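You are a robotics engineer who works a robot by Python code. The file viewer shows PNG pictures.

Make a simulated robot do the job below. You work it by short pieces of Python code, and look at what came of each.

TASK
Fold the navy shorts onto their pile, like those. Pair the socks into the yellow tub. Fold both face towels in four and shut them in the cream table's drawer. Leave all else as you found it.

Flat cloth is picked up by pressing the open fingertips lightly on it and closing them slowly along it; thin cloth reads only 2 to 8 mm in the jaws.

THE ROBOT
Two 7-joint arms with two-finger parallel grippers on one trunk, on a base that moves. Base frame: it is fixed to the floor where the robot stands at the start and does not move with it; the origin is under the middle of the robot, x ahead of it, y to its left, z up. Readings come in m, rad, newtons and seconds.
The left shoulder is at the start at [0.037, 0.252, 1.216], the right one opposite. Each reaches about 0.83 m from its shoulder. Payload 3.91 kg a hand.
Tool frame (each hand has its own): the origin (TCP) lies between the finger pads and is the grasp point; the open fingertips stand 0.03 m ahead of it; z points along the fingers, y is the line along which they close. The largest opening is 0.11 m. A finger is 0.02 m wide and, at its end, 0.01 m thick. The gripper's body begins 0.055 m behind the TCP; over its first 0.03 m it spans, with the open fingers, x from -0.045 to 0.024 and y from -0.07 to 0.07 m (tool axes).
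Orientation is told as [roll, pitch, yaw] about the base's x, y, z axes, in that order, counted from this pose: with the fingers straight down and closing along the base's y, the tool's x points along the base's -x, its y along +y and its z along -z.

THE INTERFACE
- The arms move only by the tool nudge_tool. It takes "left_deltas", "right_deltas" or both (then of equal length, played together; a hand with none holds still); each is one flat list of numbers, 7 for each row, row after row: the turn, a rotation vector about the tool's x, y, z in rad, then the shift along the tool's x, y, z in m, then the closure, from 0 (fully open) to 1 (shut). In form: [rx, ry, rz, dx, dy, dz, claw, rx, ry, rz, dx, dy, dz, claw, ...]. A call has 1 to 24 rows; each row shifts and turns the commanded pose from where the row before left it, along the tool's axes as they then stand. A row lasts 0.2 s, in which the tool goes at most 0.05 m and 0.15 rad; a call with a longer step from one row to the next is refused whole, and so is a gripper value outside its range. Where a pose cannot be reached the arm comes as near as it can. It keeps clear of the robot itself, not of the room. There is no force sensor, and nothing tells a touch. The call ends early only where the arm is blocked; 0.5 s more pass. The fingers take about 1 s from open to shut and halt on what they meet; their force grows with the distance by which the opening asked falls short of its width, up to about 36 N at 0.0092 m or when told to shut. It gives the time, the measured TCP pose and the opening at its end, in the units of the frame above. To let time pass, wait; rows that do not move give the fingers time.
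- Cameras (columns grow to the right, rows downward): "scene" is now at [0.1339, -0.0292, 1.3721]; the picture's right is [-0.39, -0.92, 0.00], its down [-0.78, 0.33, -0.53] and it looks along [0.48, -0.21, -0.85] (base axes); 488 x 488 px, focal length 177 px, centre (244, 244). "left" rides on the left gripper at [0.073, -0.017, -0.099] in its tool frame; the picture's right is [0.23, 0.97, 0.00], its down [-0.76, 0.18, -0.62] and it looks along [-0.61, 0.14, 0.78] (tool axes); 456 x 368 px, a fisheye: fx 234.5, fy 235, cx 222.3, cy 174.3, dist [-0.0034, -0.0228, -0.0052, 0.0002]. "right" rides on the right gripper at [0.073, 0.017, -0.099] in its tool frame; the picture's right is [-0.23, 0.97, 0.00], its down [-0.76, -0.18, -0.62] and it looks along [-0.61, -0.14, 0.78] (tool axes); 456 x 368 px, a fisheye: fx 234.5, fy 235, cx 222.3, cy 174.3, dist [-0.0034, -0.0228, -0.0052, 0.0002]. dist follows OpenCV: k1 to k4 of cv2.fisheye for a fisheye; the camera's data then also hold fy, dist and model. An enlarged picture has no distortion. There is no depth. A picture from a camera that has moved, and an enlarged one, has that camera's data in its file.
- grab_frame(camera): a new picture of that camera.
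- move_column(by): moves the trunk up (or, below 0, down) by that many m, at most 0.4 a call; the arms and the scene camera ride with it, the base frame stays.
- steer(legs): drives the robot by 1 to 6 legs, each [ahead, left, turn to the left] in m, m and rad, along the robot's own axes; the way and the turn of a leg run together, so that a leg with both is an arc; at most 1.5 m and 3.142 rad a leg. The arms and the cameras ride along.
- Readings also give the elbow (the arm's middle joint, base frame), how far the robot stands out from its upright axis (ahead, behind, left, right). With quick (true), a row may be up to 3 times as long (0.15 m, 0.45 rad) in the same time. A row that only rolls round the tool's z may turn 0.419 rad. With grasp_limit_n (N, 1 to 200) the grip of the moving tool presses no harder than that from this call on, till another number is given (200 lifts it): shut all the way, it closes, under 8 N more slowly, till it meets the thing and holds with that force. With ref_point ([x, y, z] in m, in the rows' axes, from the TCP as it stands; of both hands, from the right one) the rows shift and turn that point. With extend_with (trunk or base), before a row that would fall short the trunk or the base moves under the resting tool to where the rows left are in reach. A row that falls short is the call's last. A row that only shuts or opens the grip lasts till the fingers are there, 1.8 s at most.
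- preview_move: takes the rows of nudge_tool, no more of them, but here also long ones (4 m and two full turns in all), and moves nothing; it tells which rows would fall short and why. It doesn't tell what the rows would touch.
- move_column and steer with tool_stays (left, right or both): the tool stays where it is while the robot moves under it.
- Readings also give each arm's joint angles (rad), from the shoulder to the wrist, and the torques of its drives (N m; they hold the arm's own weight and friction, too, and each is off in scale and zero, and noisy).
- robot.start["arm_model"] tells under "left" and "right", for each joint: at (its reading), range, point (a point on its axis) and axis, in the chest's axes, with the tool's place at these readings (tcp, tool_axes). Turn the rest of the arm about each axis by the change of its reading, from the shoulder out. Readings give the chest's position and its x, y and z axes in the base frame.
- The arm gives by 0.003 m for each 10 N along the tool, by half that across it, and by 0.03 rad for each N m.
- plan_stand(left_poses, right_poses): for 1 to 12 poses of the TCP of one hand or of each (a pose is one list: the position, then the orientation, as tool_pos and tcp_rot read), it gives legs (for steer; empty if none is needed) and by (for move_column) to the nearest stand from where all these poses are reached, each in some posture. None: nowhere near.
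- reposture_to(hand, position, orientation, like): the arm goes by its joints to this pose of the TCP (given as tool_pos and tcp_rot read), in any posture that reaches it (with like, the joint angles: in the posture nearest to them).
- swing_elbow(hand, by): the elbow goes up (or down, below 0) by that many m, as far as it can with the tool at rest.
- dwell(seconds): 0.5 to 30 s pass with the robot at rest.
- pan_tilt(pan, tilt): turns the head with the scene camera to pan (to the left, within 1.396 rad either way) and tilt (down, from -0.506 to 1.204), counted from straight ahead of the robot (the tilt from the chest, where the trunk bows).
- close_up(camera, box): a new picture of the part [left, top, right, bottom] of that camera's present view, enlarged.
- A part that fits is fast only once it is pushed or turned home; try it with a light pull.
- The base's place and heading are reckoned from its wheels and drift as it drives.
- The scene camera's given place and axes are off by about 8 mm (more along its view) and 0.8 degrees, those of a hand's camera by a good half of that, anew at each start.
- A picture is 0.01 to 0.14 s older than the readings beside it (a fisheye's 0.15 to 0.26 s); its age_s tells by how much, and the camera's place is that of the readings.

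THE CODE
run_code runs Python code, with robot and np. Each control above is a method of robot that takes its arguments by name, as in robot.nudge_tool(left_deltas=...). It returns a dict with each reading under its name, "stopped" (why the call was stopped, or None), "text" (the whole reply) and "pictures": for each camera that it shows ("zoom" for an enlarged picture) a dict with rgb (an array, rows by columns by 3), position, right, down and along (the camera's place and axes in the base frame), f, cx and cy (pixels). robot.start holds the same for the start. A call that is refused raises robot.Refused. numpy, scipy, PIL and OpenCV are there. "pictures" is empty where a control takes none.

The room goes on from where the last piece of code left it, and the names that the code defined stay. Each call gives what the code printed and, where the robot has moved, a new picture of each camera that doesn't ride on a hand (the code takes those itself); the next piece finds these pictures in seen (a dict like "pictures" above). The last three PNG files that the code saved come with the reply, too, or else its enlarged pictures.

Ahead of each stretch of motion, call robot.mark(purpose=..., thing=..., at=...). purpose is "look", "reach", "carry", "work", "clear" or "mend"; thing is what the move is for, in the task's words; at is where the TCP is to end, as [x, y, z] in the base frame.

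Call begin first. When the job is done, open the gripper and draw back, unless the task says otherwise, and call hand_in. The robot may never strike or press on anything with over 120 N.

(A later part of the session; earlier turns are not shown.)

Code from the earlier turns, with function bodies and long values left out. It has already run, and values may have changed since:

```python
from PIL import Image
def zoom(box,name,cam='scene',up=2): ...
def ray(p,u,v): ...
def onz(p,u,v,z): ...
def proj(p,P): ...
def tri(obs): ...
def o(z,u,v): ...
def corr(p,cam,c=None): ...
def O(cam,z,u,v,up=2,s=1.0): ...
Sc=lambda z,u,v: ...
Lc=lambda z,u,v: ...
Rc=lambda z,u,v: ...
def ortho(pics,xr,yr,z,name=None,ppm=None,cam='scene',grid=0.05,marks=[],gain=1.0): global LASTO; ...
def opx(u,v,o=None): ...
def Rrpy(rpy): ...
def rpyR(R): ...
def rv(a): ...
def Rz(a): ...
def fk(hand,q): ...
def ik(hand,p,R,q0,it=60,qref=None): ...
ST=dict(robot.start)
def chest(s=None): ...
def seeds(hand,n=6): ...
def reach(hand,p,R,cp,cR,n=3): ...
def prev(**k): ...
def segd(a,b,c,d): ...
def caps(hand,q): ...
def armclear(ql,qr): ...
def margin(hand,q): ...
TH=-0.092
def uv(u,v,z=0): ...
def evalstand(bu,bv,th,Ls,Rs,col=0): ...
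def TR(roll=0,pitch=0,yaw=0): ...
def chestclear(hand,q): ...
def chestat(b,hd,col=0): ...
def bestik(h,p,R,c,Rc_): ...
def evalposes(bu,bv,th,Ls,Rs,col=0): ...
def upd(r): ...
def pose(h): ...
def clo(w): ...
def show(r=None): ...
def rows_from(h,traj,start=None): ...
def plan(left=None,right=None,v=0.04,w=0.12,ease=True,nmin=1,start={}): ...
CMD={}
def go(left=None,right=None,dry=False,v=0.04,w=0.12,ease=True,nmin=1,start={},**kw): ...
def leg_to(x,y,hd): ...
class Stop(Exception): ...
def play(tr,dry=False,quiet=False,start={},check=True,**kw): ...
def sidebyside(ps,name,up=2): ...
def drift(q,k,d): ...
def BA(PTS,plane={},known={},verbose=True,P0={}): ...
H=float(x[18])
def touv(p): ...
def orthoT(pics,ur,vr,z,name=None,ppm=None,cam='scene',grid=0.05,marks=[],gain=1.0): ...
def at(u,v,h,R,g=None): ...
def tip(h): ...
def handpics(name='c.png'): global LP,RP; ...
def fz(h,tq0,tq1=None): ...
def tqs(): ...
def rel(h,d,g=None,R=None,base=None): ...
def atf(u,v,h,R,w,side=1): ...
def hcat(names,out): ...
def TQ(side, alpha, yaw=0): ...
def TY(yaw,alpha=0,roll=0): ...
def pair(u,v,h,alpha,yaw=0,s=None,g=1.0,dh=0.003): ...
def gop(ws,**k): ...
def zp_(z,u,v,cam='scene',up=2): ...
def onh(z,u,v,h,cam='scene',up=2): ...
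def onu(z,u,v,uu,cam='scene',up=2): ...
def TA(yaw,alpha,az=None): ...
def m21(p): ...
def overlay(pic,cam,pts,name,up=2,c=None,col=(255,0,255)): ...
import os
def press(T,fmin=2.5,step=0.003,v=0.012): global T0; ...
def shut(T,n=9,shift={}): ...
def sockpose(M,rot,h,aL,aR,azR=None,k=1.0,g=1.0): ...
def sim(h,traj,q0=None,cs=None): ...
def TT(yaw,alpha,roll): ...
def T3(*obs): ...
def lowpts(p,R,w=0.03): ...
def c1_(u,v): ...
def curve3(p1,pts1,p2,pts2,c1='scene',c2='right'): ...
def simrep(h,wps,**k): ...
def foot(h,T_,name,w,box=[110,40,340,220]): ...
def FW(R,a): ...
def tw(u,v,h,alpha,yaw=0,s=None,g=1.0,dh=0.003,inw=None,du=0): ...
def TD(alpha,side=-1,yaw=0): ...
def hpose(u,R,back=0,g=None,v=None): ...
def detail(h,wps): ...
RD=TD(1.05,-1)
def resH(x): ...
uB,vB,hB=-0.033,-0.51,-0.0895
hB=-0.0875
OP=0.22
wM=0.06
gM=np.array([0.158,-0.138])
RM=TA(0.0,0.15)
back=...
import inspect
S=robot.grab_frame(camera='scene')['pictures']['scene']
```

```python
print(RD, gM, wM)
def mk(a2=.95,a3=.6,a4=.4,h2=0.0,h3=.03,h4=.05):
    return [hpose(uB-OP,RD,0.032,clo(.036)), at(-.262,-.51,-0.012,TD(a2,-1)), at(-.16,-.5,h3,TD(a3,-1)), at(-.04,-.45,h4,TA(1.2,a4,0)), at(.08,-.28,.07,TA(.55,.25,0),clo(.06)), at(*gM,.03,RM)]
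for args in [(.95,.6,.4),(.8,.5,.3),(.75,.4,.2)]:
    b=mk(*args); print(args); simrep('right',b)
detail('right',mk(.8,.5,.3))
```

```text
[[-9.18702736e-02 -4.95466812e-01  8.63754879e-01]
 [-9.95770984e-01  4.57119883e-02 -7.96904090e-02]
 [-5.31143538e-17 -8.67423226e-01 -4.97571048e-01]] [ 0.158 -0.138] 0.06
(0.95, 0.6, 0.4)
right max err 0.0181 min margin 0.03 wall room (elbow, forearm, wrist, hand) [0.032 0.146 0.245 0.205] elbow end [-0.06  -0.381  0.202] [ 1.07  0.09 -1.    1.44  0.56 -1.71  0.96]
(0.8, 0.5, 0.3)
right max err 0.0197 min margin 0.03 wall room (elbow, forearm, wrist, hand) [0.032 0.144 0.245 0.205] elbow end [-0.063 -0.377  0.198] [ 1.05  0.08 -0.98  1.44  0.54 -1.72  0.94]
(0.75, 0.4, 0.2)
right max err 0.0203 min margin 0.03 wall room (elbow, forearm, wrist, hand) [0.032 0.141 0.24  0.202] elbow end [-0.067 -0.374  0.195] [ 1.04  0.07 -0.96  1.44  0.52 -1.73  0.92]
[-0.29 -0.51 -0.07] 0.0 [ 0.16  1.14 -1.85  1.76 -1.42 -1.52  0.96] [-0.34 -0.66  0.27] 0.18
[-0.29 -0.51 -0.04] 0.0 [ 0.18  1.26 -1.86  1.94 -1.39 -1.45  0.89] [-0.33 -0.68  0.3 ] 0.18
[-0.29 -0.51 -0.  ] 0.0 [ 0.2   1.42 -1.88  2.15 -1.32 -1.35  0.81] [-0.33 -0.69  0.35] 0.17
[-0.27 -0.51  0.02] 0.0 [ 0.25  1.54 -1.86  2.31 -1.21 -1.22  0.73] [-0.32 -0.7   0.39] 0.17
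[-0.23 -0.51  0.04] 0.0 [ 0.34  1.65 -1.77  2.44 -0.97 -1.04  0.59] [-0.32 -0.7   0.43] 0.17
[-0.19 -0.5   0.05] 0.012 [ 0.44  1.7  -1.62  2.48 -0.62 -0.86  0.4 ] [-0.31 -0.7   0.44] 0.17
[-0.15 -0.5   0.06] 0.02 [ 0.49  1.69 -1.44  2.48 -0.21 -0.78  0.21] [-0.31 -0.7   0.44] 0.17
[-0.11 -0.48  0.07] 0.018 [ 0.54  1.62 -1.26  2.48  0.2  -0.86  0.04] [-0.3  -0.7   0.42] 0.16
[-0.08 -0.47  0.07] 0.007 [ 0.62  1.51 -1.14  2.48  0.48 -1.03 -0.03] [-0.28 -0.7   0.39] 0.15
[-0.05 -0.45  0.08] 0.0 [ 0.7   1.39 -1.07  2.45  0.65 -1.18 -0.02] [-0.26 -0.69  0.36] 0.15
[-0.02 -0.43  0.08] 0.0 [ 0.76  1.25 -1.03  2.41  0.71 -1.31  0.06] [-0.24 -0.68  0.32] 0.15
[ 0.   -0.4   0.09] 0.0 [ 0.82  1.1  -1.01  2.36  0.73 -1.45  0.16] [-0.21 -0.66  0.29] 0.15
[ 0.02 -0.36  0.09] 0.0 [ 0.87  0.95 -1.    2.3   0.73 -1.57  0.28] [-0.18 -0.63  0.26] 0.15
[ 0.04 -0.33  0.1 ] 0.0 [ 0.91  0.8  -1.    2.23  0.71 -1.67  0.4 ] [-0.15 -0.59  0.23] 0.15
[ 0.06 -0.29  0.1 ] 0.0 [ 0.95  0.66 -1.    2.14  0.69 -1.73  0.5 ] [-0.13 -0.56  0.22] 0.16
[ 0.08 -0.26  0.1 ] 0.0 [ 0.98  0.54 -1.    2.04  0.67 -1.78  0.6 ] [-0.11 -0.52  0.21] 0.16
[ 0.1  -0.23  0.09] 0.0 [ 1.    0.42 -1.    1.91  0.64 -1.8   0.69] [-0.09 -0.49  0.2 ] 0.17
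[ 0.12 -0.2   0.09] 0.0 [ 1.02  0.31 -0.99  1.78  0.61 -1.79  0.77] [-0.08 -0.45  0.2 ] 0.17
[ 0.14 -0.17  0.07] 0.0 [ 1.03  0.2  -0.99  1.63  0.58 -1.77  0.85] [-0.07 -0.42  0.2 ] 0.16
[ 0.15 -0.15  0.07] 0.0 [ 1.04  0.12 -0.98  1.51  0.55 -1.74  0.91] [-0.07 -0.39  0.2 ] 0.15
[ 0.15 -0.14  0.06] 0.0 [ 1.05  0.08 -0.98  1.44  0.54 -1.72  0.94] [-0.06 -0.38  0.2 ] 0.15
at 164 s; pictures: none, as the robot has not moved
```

```python
print(robot.start['text'][:2500])
print({k:v for k,v in ST.items() if k not in('pictures','text')})
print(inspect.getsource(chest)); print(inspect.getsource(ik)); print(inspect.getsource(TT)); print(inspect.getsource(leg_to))
c,Rc=chest(); t,R,pts,_=fk('right',np.array(ST['right_joint angles']))
for p in pts: 
    P=c+Rc@p; print(np.append(touv(P),P[2]-H).round(3))
print([j['range'] for j in robot.start['arm_model']['right']['joints']] if 'joints' in robot.start['arm_model']['right'] else robot.start['arm_model']['right'])
```

```text
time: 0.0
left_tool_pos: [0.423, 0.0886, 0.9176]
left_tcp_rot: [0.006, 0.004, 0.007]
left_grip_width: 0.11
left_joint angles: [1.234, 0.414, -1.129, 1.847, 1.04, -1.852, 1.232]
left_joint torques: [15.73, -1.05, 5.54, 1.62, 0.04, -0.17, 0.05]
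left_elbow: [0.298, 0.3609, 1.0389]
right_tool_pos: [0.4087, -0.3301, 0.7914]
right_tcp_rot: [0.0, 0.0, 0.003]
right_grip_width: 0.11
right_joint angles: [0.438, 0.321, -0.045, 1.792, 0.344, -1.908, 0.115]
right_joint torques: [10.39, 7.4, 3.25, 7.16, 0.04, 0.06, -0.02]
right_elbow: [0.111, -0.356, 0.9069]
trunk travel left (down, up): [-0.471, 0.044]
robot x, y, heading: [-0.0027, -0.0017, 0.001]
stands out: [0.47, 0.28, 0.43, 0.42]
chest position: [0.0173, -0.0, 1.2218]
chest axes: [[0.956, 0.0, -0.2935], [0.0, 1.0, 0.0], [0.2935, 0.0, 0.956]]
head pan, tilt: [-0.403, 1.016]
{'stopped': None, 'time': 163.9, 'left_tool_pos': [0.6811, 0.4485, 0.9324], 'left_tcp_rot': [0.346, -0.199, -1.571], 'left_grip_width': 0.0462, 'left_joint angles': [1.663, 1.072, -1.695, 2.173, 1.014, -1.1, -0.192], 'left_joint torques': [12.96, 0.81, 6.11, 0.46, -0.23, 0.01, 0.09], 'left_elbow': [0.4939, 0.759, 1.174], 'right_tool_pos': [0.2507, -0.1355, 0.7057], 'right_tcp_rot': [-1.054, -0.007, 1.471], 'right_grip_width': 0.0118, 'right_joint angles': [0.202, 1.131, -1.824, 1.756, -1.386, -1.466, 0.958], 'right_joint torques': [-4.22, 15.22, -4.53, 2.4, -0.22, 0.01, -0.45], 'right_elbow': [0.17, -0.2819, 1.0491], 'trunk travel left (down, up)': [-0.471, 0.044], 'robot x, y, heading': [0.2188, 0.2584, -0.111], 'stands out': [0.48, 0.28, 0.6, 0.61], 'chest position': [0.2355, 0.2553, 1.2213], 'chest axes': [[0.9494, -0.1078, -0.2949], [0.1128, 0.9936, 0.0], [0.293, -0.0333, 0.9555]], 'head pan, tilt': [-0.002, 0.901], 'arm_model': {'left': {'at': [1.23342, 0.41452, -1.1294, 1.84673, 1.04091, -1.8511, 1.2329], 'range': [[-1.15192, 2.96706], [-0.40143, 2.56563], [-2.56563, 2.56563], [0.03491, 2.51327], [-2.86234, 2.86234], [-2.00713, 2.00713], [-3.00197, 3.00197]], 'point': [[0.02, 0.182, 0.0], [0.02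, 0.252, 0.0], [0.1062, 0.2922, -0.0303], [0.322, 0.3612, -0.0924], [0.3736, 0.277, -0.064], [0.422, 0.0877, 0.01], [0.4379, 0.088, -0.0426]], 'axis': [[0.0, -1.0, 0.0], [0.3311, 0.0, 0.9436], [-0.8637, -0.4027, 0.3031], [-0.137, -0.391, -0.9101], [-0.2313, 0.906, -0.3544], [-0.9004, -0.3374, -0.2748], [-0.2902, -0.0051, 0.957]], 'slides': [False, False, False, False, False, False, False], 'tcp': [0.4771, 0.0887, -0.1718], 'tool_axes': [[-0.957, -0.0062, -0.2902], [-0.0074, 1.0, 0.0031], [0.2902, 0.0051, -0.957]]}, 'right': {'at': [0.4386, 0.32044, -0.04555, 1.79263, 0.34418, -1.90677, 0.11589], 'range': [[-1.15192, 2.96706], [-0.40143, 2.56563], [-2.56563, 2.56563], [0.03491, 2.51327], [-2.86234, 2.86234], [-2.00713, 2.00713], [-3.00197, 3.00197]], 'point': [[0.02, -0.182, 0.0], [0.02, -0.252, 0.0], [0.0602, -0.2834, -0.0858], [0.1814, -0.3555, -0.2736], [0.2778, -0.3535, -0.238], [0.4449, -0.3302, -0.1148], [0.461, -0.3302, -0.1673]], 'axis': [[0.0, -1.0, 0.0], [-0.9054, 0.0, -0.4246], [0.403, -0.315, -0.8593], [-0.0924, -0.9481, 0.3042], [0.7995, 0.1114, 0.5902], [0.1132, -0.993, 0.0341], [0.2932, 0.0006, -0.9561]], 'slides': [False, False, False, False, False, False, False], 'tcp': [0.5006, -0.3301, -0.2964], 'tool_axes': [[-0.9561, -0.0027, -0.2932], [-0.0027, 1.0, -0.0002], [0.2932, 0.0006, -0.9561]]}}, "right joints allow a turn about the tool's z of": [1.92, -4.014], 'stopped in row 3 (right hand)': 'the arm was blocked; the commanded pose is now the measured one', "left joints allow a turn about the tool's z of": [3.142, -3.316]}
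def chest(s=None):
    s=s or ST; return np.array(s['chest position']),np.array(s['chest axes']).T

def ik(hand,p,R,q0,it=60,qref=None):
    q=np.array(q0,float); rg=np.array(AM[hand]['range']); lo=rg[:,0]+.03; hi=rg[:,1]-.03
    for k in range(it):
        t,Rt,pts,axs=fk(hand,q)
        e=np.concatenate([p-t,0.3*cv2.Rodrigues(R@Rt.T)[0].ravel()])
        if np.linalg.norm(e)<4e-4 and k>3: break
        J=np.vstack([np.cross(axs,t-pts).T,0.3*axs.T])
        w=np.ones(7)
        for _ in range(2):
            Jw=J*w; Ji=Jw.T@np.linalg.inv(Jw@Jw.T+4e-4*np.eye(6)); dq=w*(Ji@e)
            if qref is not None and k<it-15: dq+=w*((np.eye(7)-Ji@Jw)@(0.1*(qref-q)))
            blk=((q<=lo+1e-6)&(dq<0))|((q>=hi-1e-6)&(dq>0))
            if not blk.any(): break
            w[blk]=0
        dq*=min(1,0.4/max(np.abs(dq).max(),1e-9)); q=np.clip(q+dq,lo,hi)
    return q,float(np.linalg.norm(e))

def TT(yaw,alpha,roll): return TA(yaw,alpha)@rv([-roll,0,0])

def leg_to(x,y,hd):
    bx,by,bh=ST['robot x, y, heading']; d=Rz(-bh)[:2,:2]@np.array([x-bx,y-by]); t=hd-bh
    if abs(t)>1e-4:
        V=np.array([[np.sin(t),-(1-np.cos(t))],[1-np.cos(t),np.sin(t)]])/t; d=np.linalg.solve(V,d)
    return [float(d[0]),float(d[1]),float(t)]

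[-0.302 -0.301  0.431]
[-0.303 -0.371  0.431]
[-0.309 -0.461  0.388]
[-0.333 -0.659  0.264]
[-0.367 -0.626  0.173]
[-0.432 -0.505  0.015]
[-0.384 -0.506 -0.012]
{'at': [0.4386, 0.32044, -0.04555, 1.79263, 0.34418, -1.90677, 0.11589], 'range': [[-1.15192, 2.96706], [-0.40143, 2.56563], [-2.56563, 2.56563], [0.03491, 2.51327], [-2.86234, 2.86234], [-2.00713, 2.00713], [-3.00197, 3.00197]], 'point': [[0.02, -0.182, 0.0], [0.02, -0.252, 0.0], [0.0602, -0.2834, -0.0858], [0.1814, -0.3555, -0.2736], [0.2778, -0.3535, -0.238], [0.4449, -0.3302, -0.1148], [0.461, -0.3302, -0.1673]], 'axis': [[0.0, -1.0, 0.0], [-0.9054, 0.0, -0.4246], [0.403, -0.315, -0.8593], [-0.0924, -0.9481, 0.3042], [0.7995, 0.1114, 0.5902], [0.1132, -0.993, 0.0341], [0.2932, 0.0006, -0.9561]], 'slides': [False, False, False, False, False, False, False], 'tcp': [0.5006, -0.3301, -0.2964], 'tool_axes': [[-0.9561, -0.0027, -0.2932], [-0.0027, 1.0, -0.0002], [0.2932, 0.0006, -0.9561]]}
at 164 s; pictures: none, as the robot has not moved
```

```python
def csd(du=0,dv=0,dz=0):
    c,Rc=chest(); return c+Rz(TH)@np.array([du,dv,dz]),Rc
def simfrom(h,wps,cs,q0=None,st=None,det=False):
    tr=plan(**{h:wps},start={h:st} if st else {})[h]; o=sim(h,tr,q0=q0,cs=cs); c,Rc_=cs; wc=[]
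    for (q,e,el),(p,R,g) in zip(o,tr):
        t,R_,pts,_=fk(h,q); f=lambda p_:touv(c+Rc_@p_)[1]
        wc.append([f(pts[3])-0.068,f(pts[3]*.42+pts[5]*.58)-0.07,f(pts[5])-0.05,min(f(t+R_@np.array(a)) for a in([.09,0,-.1],[-.06,0,-.1],[0,.07,-.06],[0,-.07,-.06]))])
        if det: tp=p+.03*R[:,2]; print(np.append(touv(tp),tp[2]-H).round(2),round(e,3),q.round(2),el.round(2),round(chestclear(h,q),2))
    print('  err',round(max(a[1] for a in o),4),'margin',round(min(margin(h,a[0]) for a in o),2),'wall',(np.min(wc,0)+0.805).round(3),'chest',round(min(chestclear(h,a[0]) for a in o),2),o[-1][0].round(2))
    return o[-1][0],tr[-1][:2]
RV=TA(0,.1)
carryO=[at(.158,-.138,.0,RM),at(.15,-.15,.15,RM),at(.03,-.45,.16,RV),at(-.095,-.66,.14,TA(0,0)),at(-.095,-.675,0.0,TA(0,0)),at(-.095,-.62,-.06,TT(0,0,-.15)),at(-.095,-.54,-.105,TT(0,0,-.3)),at(-.095,-.52,.03,TT(0,0,-.1))]
carryT=[at(.158,-.138,.0,RM),at(.15,-.15,.15,RM),at(.03,-.25,.16,RV),at(-.095,-.35,.14,TA(0,0)),at(-.095,-.345,0.0,TA(0,0)),at(-.095,-.40,-.06,TT(0,0,.15)),at(-.095,-.48,-.105,TT(0,0,.3)),at(-.095,-.5,.03,TT(0,0,.1))]
for du,dv in [(0,0),(-.06,0),(-.1,0),(-.08,.05),(-.13,0)]:
    print(du,dv); cs=csd(du,dv)
    p,R=pose('right'); st=(p+Rz(TH)@np.array([du,dv,0]),R)
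    b=mk(.7,.4,.25)[1:]
    q,s=simfrom('right',b,cs,st=st)
    simfrom('right',carryO,cs,q,s); simfrom('right',carryT,cs,q,s)
```

```text
0 0
  err 0.0205 margin 0.03 wall [0.032 0.141 0.241 0.203] chest 0.14 [ 1.04  0.07 -0.96  1.44  0.52 -1.73  0.93]
  err 0.0 margin 0.03 wall [0.033 0.049 0.081 0.061] chest 0.14 [ 0.52  1.5  -0.91  2.35  0.94 -1.24  0.94]
  err 0.0382 margin 0.03 wall [0.033 0.132 0.21  0.225] chest 0.08 [ 0.6   1.56 -1.    2.31  1.12 -1.    0.82]
-0.06 0
  err 0.0038 margin 0.03 wall [0.032 0.144 0.244 0.204] chest 0.15 [ 1.2   0.02 -1.01  1.14  0.63 -1.58  0.85]
  err 0.0 margin 0.03 wall [0.033 0.048 0.081 0.061] chest 0.15 [ 0.38  1.25 -0.55  2.19  0.97 -1.48  0.75]
  err 0.0 margin 0.03 wall [0.042 0.139 0.21  0.225] chest 0.11 [ 0.67  1.4  -0.91  2.15  1.2  -1.17  0.71]
-0.1 0
  err 0.0 margin 0.07 wall [0.032 0.144 0.244 0.204] chest 0.15 [ 1.31 -0.06 -1.04  0.87  0.69 -1.47  0.75]
  err 0.0 margin 0.09 wall [0.033 0.05  0.081 0.061] chest 0.15 [ 0.52  1.14 -0.58  2.07  0.96 -1.56  0.67]
  err 0.0 margin 0.03 wall [0.053 0.144 0.21  0.225] chest 0.15 [ 0.71  1.28 -0.84  2.03  1.22 -1.28  0.65]
-0.08 0.05
  err 0.0 margin 0.14 wall [0.083 0.165 0.246 0.206] chest 0.16 [ 1.14  0.06 -0.84  1.15  0.53 -1.61  0.69]
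  err 0.0 margin 0.03 wall [0.088 0.077 0.081 0.061] chest 0.15 [ 0.16  1.07 -0.13  2.05  0.92 -1.62  0.45]
  err 0.0 margin 0.03 wall [0.09  0.16  0.21  0.225] chest 0.15 [ 0.51  1.41 -0.69  2.    1.3  -1.17  0.52]
-0.13 0
  err 0.0 margin 0.11 wall [0.033 0.144 0.244 0.204] chest 0.15 [ 1.41 -0.17 -1.05  0.55  0.75 -1.34  0.63]
  err 0.0001 margin 0.15 wall [0.036 0.053 0.081 0.061] chest 0.14 [ 0.69  1.1  -0.71  1.97  0.99 -1.56  0.65]
  err 0.0001 margin 0.03 wall [0.064 0.149 0.21  0.225] chest 0.14 [ 0.75  1.18 -0.8   1.94  1.21 -1.36  0.59]
at 164 s; pictures: none, as the robot has not moved
```

```python
w0=hpose(uB-OP,RD,0.002,clo(.036)); w1=hpose(uB-OP,RD,0.032,clo(.036))
robot.mark(purpose='clear',thing="the cream table's drawer handle",at=[float(x) for x in w1[0]])
p,R=pose('right')
tr={'right':[(p,R,clo(.024)),(p,R,clo(.036)),(p*.7+w1[0]*.3,RD,clo(.036)),(w1[0],RD,clo(.036))]}
play(tr,grasp_limit_n=200)
print(tip('right'))
robot.mark(purpose='reach',thing='orange face towel',at=[float(x) for x in at(*gM,.03,RM)[0]])
bx,by,bh=ST['robot x, y, heading']; d=Rz(TH)@np.array([-.08,.03,0])
r=robot.steer(legs=[leg_to(bx+d[0],by+d[1],bh)]); upd(r); show()
print(tip('right'), touv(np.array(ST['robot x, y, heading'])))
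handpics()
```

```text
right err mm [-0.5 -0.6 -0.2] rot 0.013 w 0.0357
[-0.26744974 -0.51053611 -0.07993705]
t 167.1 stop None base [0.141, 0.2945, -0.11] chest [0.1586, 0.2927, 1.2218]
  left [0.6052, 0.4858, 0.9328] [0.347, -0.199, -1.572] w 0.0462 q [1.662, 1.07, -1.695, 2.173, 1.014, -1.098, -0.192] tq [13.12, 0.7, 5.92, 0.28, -0.35, -0.02, 0.1]
  right [0.1468, -0.0998, 0.7196] [-1.049, 0.014, 1.485] w 0.0357 q [0.178, 1.147, -1.88, 1.77, -1.415, -1.532, 0.946] tq [-2.98, 17.54, -3.19, 3.57, -0.62, -0.75, -0.04]
[-0.34679958 -0.4801601  -0.08018018] [-0.41480806 -0.08801245]
at 167 s; pictures: scene, c.png
```

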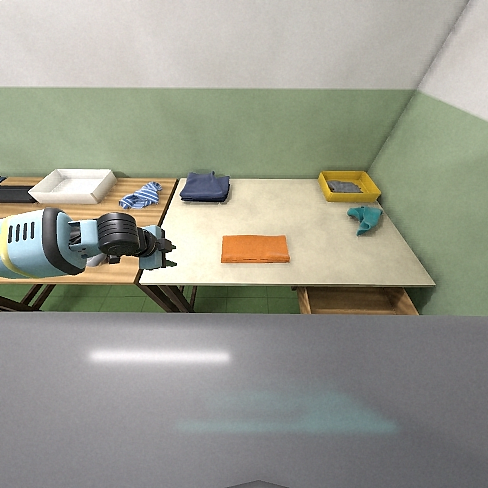

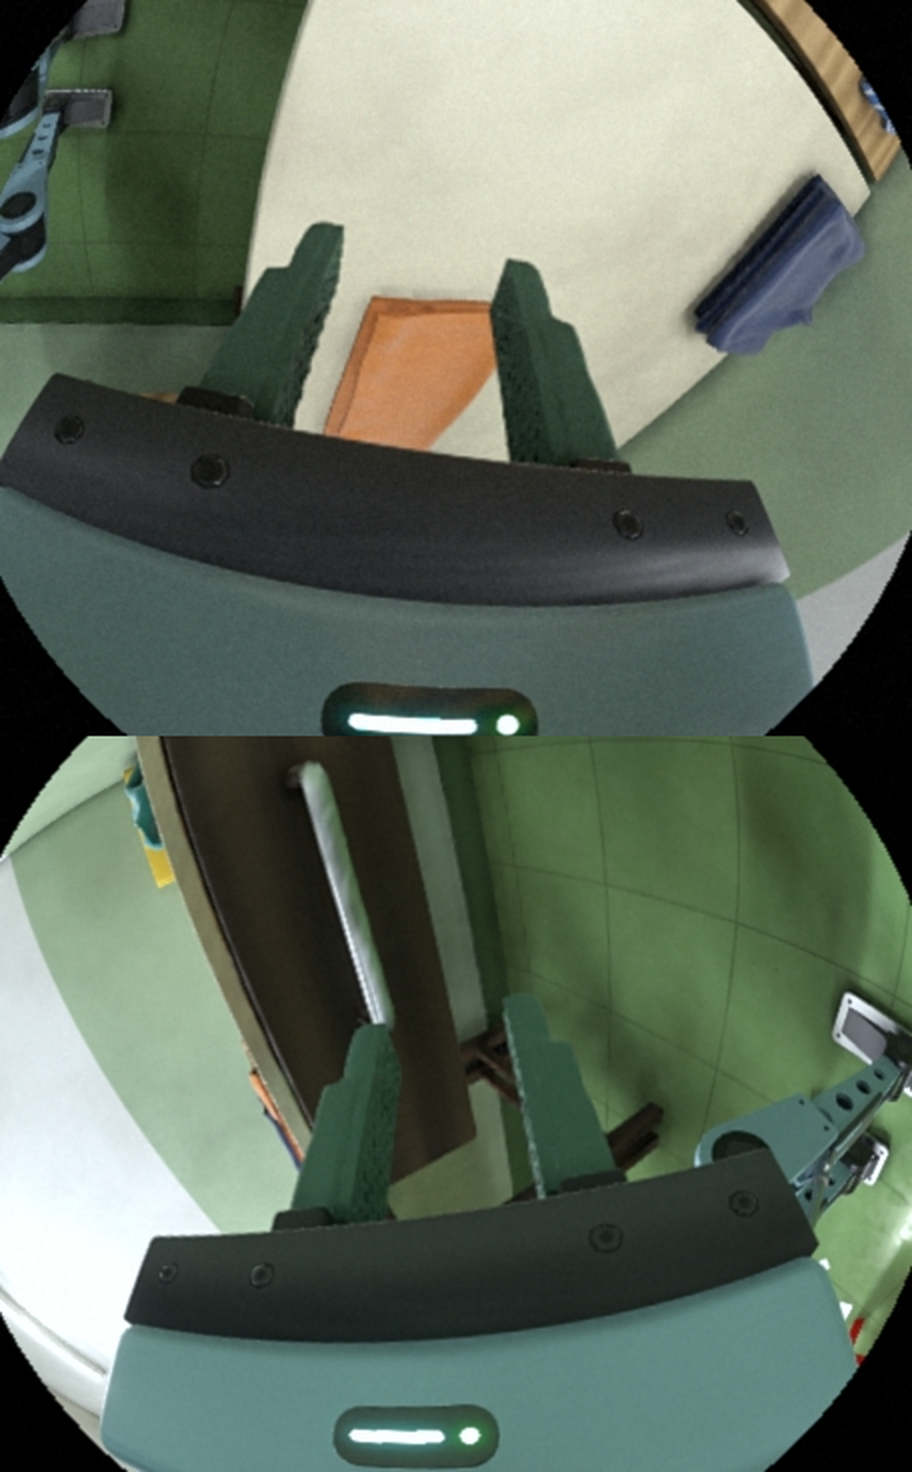

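```python
zd=zoom([290,230,430,370],'a.png')
zo=zoom([210,205,300,295],'b.png')
S=robot.grab_frame(camera='scene')['pictures']['scene']
zz=zoom([130,140,440,450],'t.png'); os.remove('t.png')
orthoT([zz],(-.15,.75),(-.85,.3),H,'c.png',ppm=800)
```

```text
at 167 s; pictures: a.png, b.png, c.png
```

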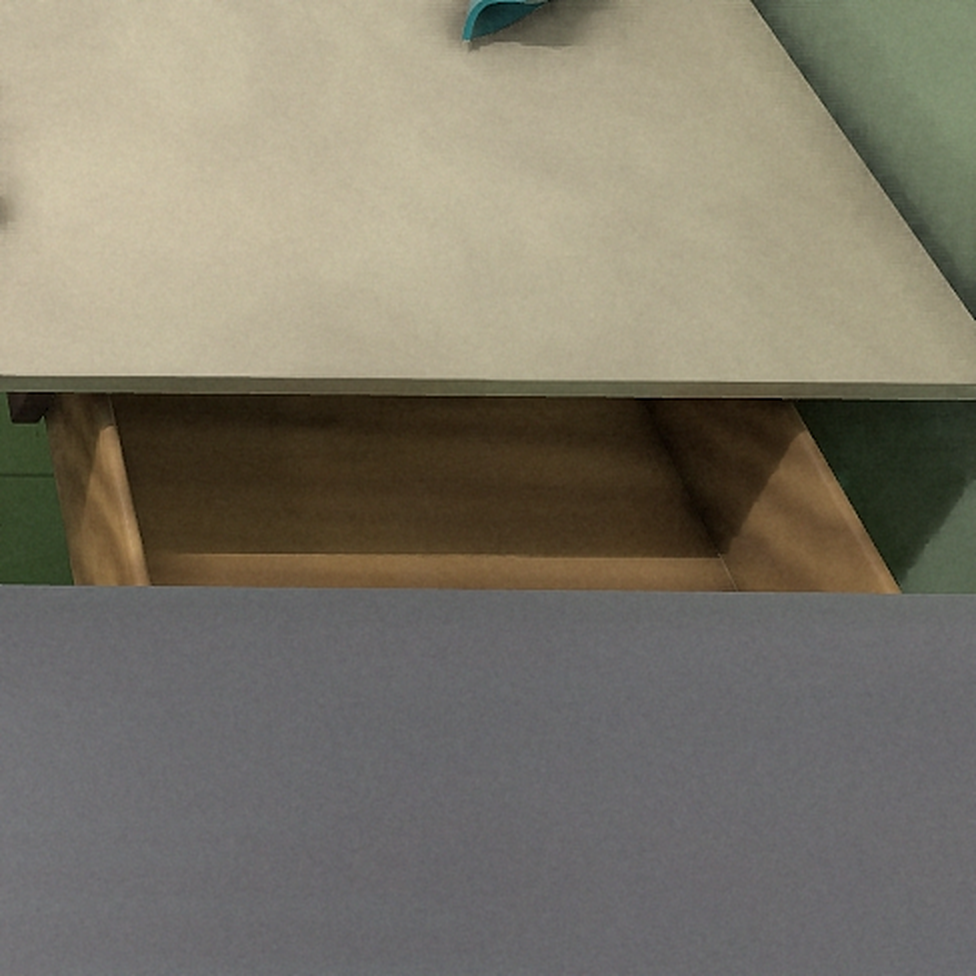

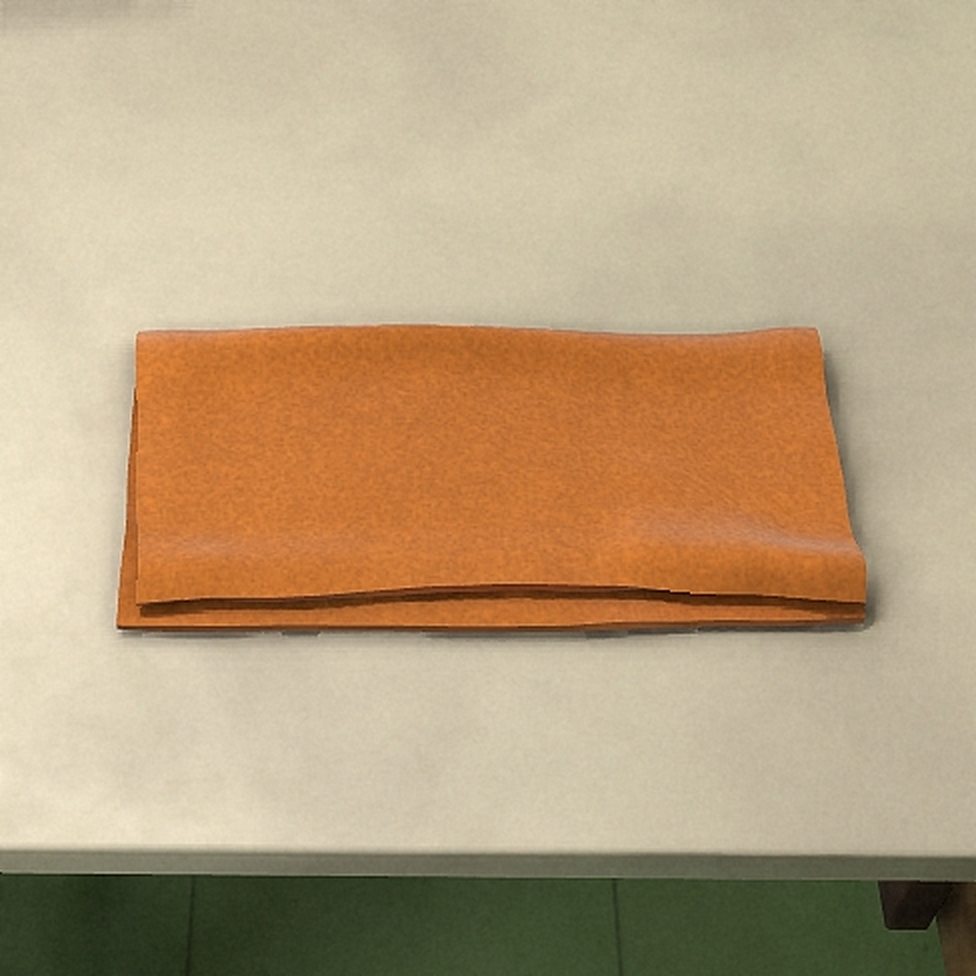

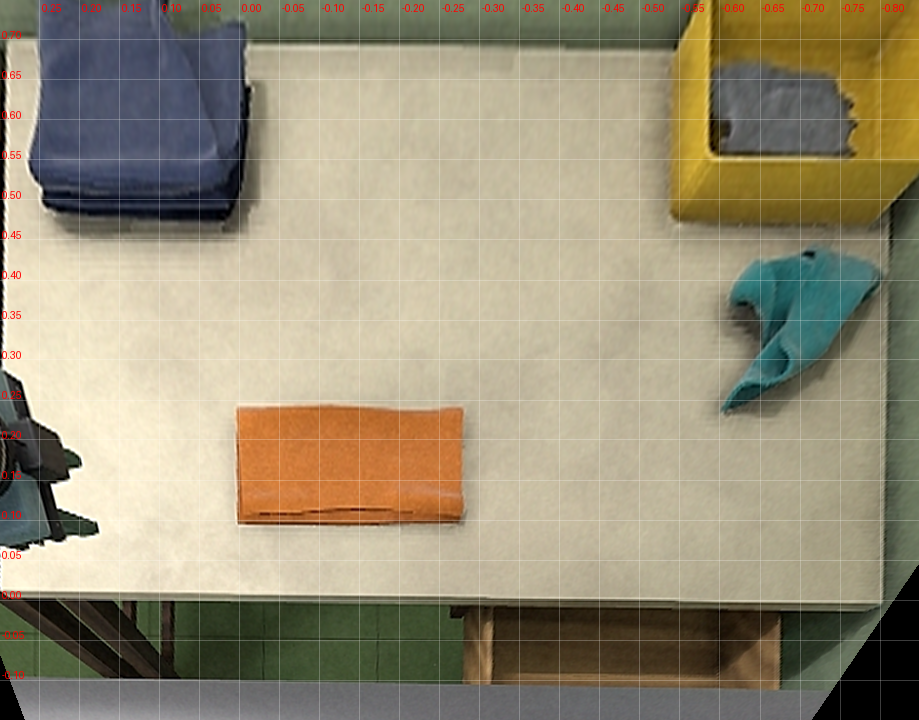

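```python
for nm,px in dict(Ltop=[(108,400),(148,583)],Lbot=[(48,420),(75,583)],Rtop=[(797,405),(900,592)],Rfloor=[(652,408),(735,590)],edge=[(100,377),(800,383)],under=[(100,392),(800,399)]).items():
    for h in ([-.035,-.045] if 'top' in nm else [-.12,-.13,-.14] if nm in('Lbot','Rfloor') else [0] if nm=='edge' else [-.025]):
        print(nm,h,[onh(zd,*p,h)[:2].tolist() for p in px])
for p,h in [((118,628),.002),((866,622),.002),((137,333),.01),((818,328),.01),((138,603),.008),((866,602),.008)]: print(onh(zo,*p,h))
```

```text
Ltop -0.035 [[0.0035, -0.3292], [-0.0952, -0.3277]]
Ltop -0.045 [[0.0079, -0.333], [-0.0923, -0.3315]]
Lbot -0.12 [[0.0281, -0.3209], [-0.0703, -0.3176]]
Lbot -0.13 [[0.0323, -0.3241], [-0.0674, -0.3208]]
Lbot -0.14 [[0.0366, -0.3274], [-0.0645, -0.324]]
Rtop -0.035 [[-0.0021, -0.7123], [-0.1025, -0.7081]]
Rtop -0.045 [[0.0022, -0.722], [-0.0997, -0.7177]]
Rfloor -0.12 [[0.0334, -0.7023], [-0.0771, -0.6957]]
Rfloor -0.13 [[0.0377, -0.7107], [-0.0743, -0.7041]]
Rfloor -0.14 [[0.042, -0.7192], [-0.0715, -0.7124]]
edge 0 [[0.0011, -0.3146], [-0.0049, -0.6869]]
under -0.025 [[0.0038, -0.3221], [-0.003, -0.7062]]
[0.0935 0.0011 0.002 ]
[ 0.0943 -0.276   0.002 ]
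[0.2296 0.0022 0.01  ]
[ 0.2308 -0.2774  0.01  ]
[ 0.1005 -0.0064  0.008 ]
[ 0.0993 -0.2756  0.008 ]
at 167 s; pictures: none, as the robot has not moved
```

```python
b1=[at(-.30,-.49,-.02,TD(.8,-1)), at(-.20,-.49,.015,TD(.5,-1)), at(-.08,-.46,.045,TA(1.15,.25,0),clo(.05))]
b2=[at(.04,-.33,.065,TA(.6,.2,0),clo(.06)), at(.14,-.165,.055,TA(.1,.18,0)), at(.16,-.138,.028,RM)]
q,s=simfrom('right',b1,chest(),det=True); simfrom('right',b2,chest(),q,s)
go(right=b1,v=.045,w=.14)
handpics()
```

```text
[-0.34 -0.48 -0.06] 0.0 [ 0.21  1.24 -1.88  1.9  -1.38 -1.46  0.9 ] [-0.41 -0.65  0.3 ] 0.18
[-0.32 -0.49 -0.03] 0.0 [ 0.28  1.4  -1.88  2.1  -1.3  -1.31  0.83] [-0.4  -0.66  0.35] 0.18
[-0.29 -0.49 -0.02] 0.0 [ 0.35  1.53 -1.84  2.25 -1.16 -1.13  0.75] [-0.4  -0.67  0.39] 0.18
[-0.26 -0.49 -0.  ] 0.0 [ 0.44  1.62 -1.75  2.35 -0.93 -0.95  0.61] [-0.39 -0.67  0.42] 0.18
[-0.23 -0.49  0.01] 0.0 [ 0.53  1.68 -1.63  2.41 -0.57 -0.81  0.39] [-0.39 -0.67  0.44] 0.18
[-0.19 -0.49  0.02] 0.0 [ 0.6   1.68 -1.49  2.43 -0.15 -0.75  0.12] [-0.39 -0.67  0.44] 0.18
[-0.16 -0.49  0.03] 0.0 [ 0.65  1.65 -1.37  2.43  0.18 -0.79 -0.01] [-0.38 -0.67  0.43] 0.18
[-0.14 -0.48  0.03] 0.0 [ 0.72  1.59 -1.27  2.4   0.46 -0.87 -0.12] [-0.37 -0.67  0.41] 0.19
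[-0.11 -0.47  0.04] 0.0 [ 0.79  1.51 -1.2   2.35  0.68 -0.97 -0.17] [-0.36 -0.67  0.39] 0.2
[-0.09 -0.46  0.04] 0.0 [ 0.84  1.44 -1.15  2.3   0.81 -1.05 -0.18] [-0.34 -0.67  0.38] 0.21
[-0.08 -0.46  0.05] 0.0 [ 0.86  1.41 -1.14  2.27  0.86 -1.1  -0.18] [-0.34 -0.67  0.37] 0.21
  err 0.0 margin 0.08 wall [0.062 0.167 0.263 0.223] chest 0.18 [ 0.86  1.41 -1.14  2.27  0.86 -1.1  -0.18]
  err 0.0 margin 0.27 wall [0.078 0.2   0.309 0.28 ] chest 0.17 [ 1.25  0.07 -1.06  1.08  0.71 -1.52  0.8 ]
right err mm [ 0.5 -0.2 -0.2] rot 0.0 w 0.0499
at 170 s; pictures: scene, c.png
```

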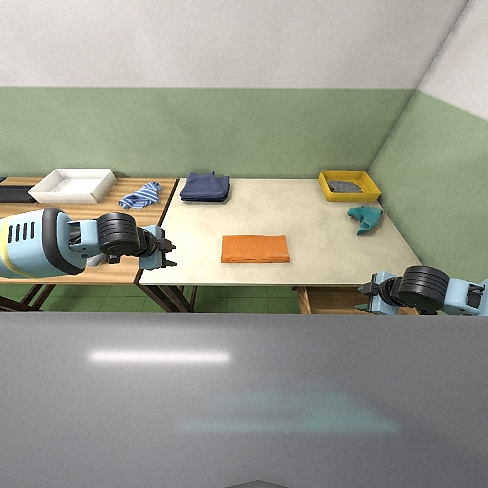

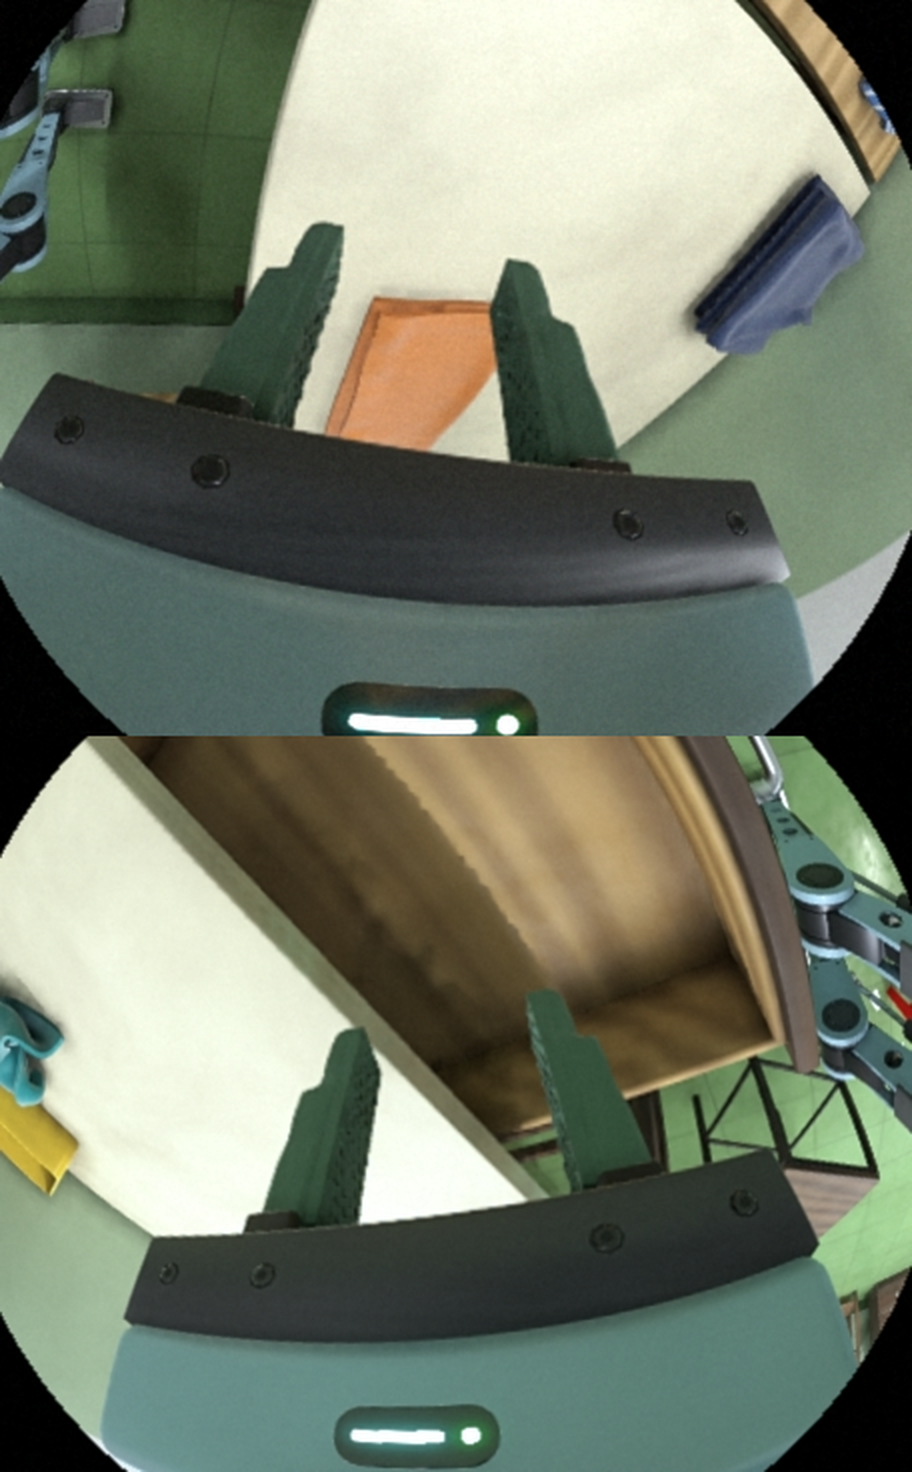

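```python
for nm,px,hs in [('Ltop front',(775,304),[-.035,-.045]),('Ltop',(520,394),[-.035,-.045]),('floor corner',(730,220),[-.115,-.125,-.135]),('Lfloor',(445,336),[-.115,-.125,-.135]),('Rfloor',(152,42),[-.115,-.125,-.135]),('edge',(350,300),[0]),('edge',(88,2),[0]),('front in top',(655,10),[-.035,-.045]),('front floor',(635,10),[-.125]),('front panel top',(700,2),[-.03])]:
    print(nm,[onh(RP,*px,h,'right').round(3).tolist() for h in hs])
zr=zoom([250,20,420,190],'a.png',cam='right')
```

```text
Ltop front [[-0.186, -0.322, -0.035], [-0.188, -0.312, -0.045]]
Ltop [[-0.012, -0.319, -0.035], [-0.005, -0.308, -0.045]]
floor corner [[-0.182, -0.33, -0.115], [-0.183, -0.323, -0.125], [-0.184, -0.316, -0.135]]
Lfloor [[0.065, -0.33, -0.115], [0.073, -0.323, -0.125], [0.081, -0.316, -0.135]]
Rfloor [[0.072, -0.675, -0.115], [0.081, -0.681, -0.125], [0.089, -0.686, -0.135]]
edge [[0.0, -0.452, 0.0]]
edge [[-0.012, -0.667, 0.0]]
front in top [[-0.184, -0.49, -0.035], [-0.186, -0.488, -0.045]]
front floor [[-0.186, -0.48, -0.125]]
front panel top [[-0.203, -0.487, -0.03]]
at 170 s; pictures: a.png
```

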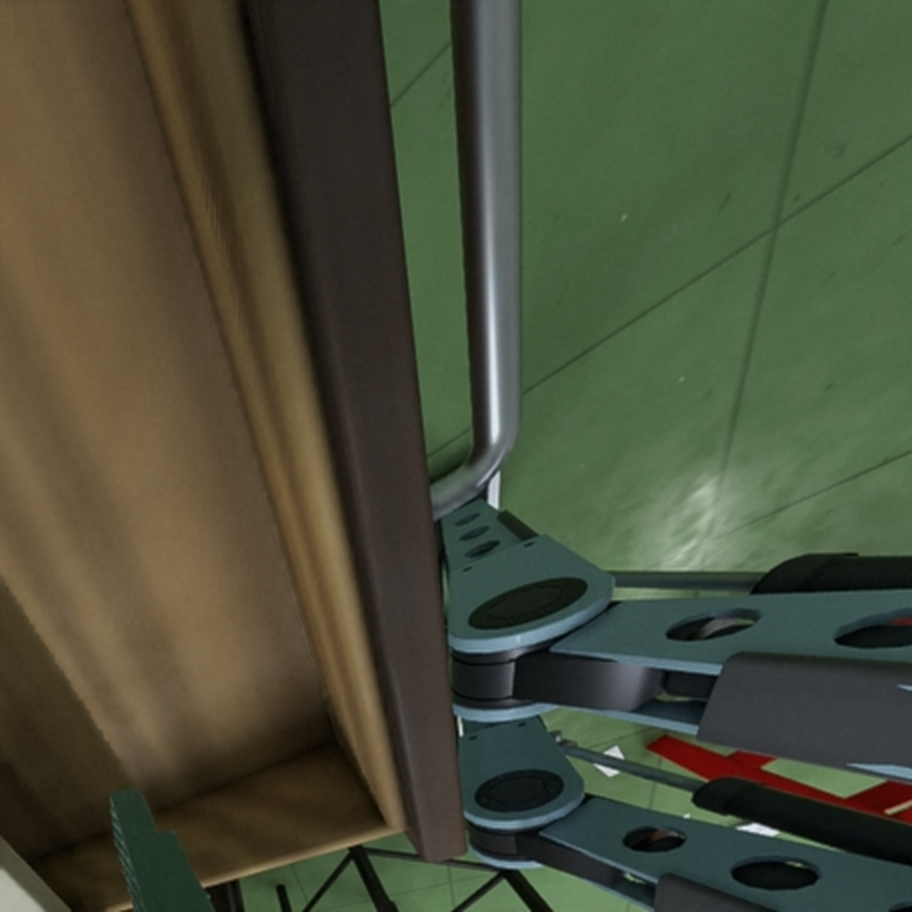

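```python
gM=(.163,-.143); RM=TA(0,.12)
b2=[at(.04,-.33,.065,TA(.6,.2,0),clo(.06)), at(.145,-.17,.055,TA(.1,.15,0)), at(*gM,.026,RM)]
robot.mark(purpose='reach',thing='orange face towel',at=[float(x) for x in at(*gM,0,RM)[0]])
simfrom('right',b2,chest())
go(right=b2,v=.045,w=.14)
zf=foot('right',[*gM,0.004,RM],'a.png',.06,box=[60,0,400,340])
zo=zoom([210,205,300,295],'b.png')
```

```text
err 0.0 margin 0.26 wall [0.078 0.2   0.309 0.28 ] chest 0.16 [ 1.24  0.05 -1.    1.03  0.7  -1.54  0.75]
right err mm [-0.2  0.7  0.2] rot 0.006 w 0.0595
at 172 s; pictures: scene, a.png, b.png
```

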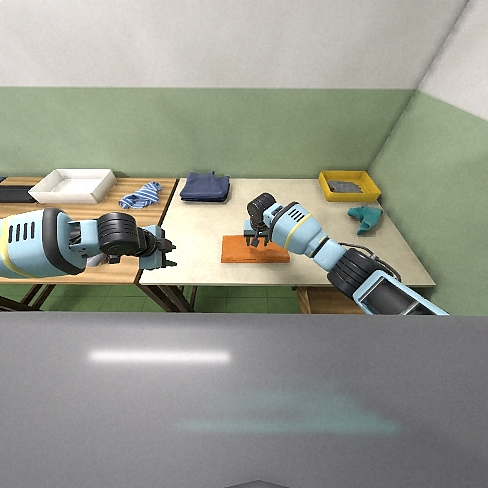

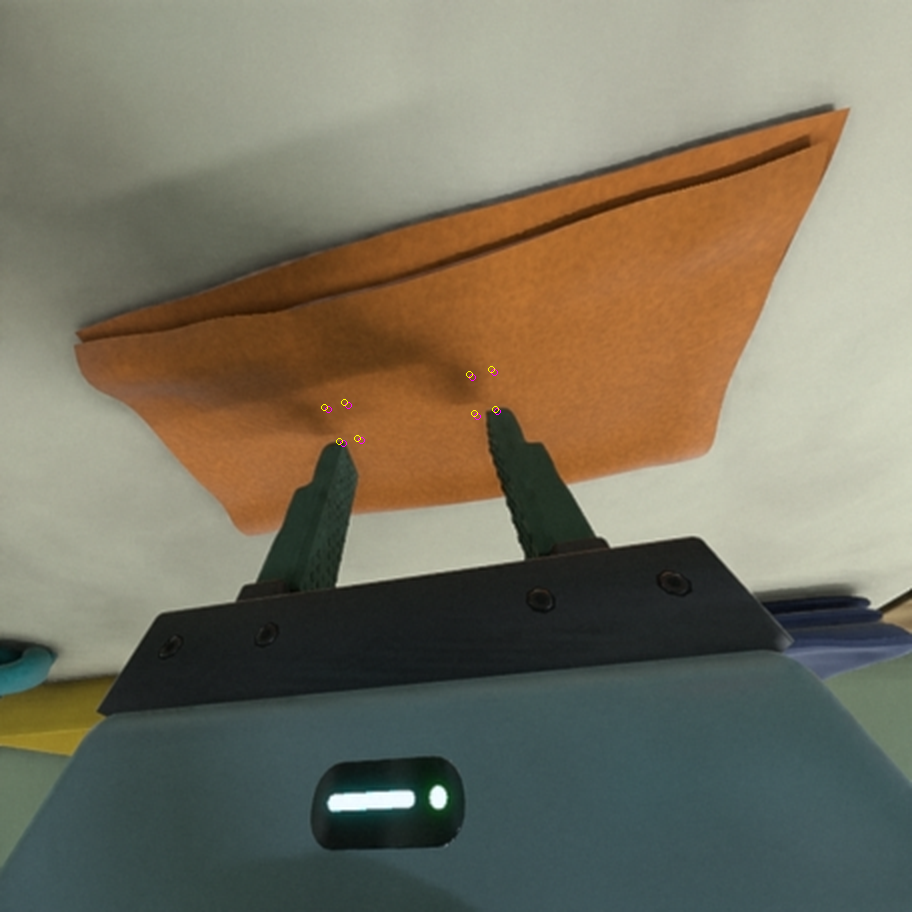

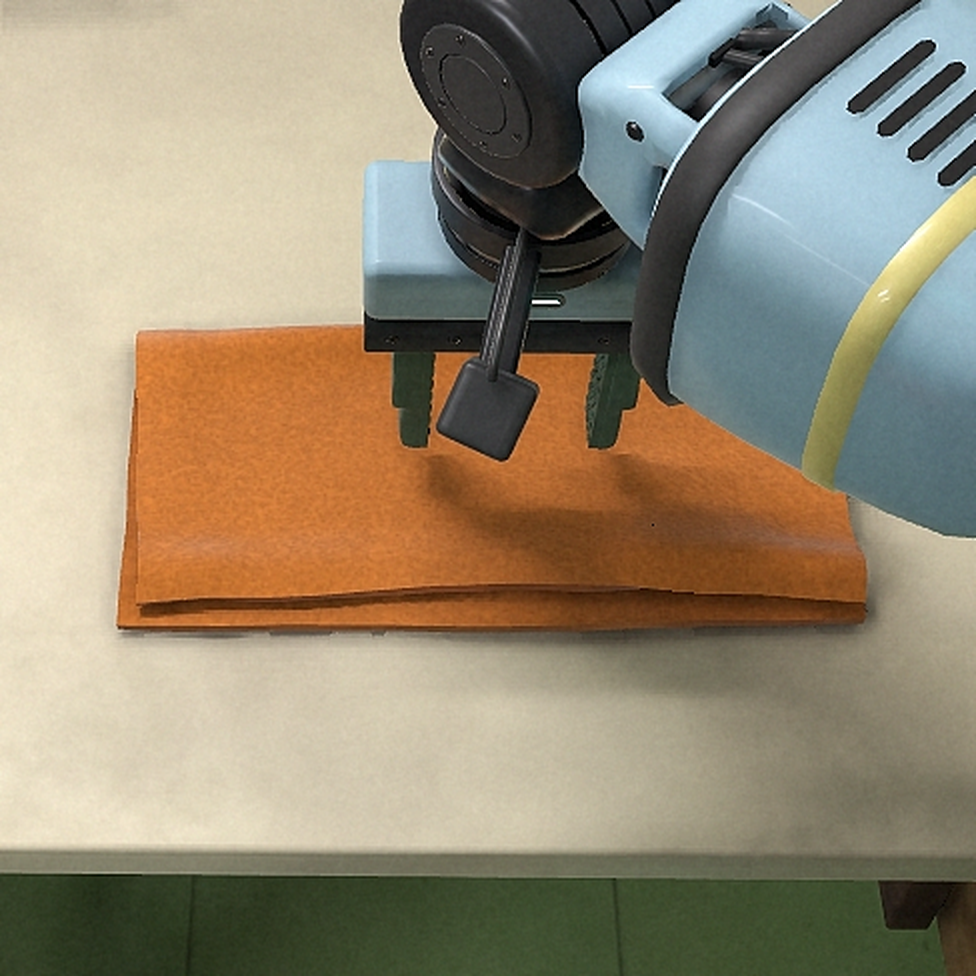

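```python
for p,h in [((849,110),.003),((77,333),.003),((243,532),.008),((708,455),.008),((828,142),.008),((76,346),.008)]: print(onh(zf,*p,h,'right'))
print(onh(zo,415,447,.026),onh(zo,600,447,.026),tip('right'))
```

```text
[0.0953 0.0043 0.003 ]
[ 0.0948 -0.268   0.003 ]
[ 0.2258 -0.275   0.008 ]
[0.2297 0.0098 0.008 ]
[ 0.1006 -0.0021  0.008 ]
[ 0.0981 -0.2681  0.008 ]
[ 0.1584 -0.1095  0.026 ] [ 0.158 -0.18   0.026] [ 0.16258047 -0.14224018  0.02617325]
at 172 s; pictures: none, as the robot has not moved
```

```python
T={'right':[.164,-.139,0.0,RM]}
robot.mark(purpose='reach',thing='orange face towel',at=[float(x) for x in at(*T['right'])[0]])
T=press(T)
robot.mark(purpose='work',thing='orange face towel (second fold)',at=[float(x) for x in at(*T['right'])[0]])
shut(T,n=10); show()
zf=zoom([60,0,400,340],'a.png',cam='right')
zo=zoom([210,205,300,295],'b.png')
```

```text
right h 0.0 lag 0.0031 F [-0.4 -2.4  6.2]
right err mm [ 0.7 -0.6  4.1] rot 0.013 w 0.0105
t 177.7 stop None base [0.1407, 0.2946, -0.11] chest [0.1589, 0.2923, 1.222]
  left [0.6052, 0.4852, 0.9327] [0.347, -0.199, -1.572] w 0.0462 q [1.662, 1.07, -1.696, 2.171, 1.012, -1.098, -0.192] tq [13.12, 0.84, 6.1, 0.35, -0.27, 0.01, 0.08]
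  right [0.7098, 0.1903, 0.8187] [-0.002, -0.131, -0.086] w 0.0105 q [1.241, 0.031, -1.049, 0.962, 0.702, -1.459, 0.744] tq [14.33, -3.93, 3.89, 3.99, 0.48, 0.2, -0.03]
at 178 s; pictures: scene, a.png, b.png
```

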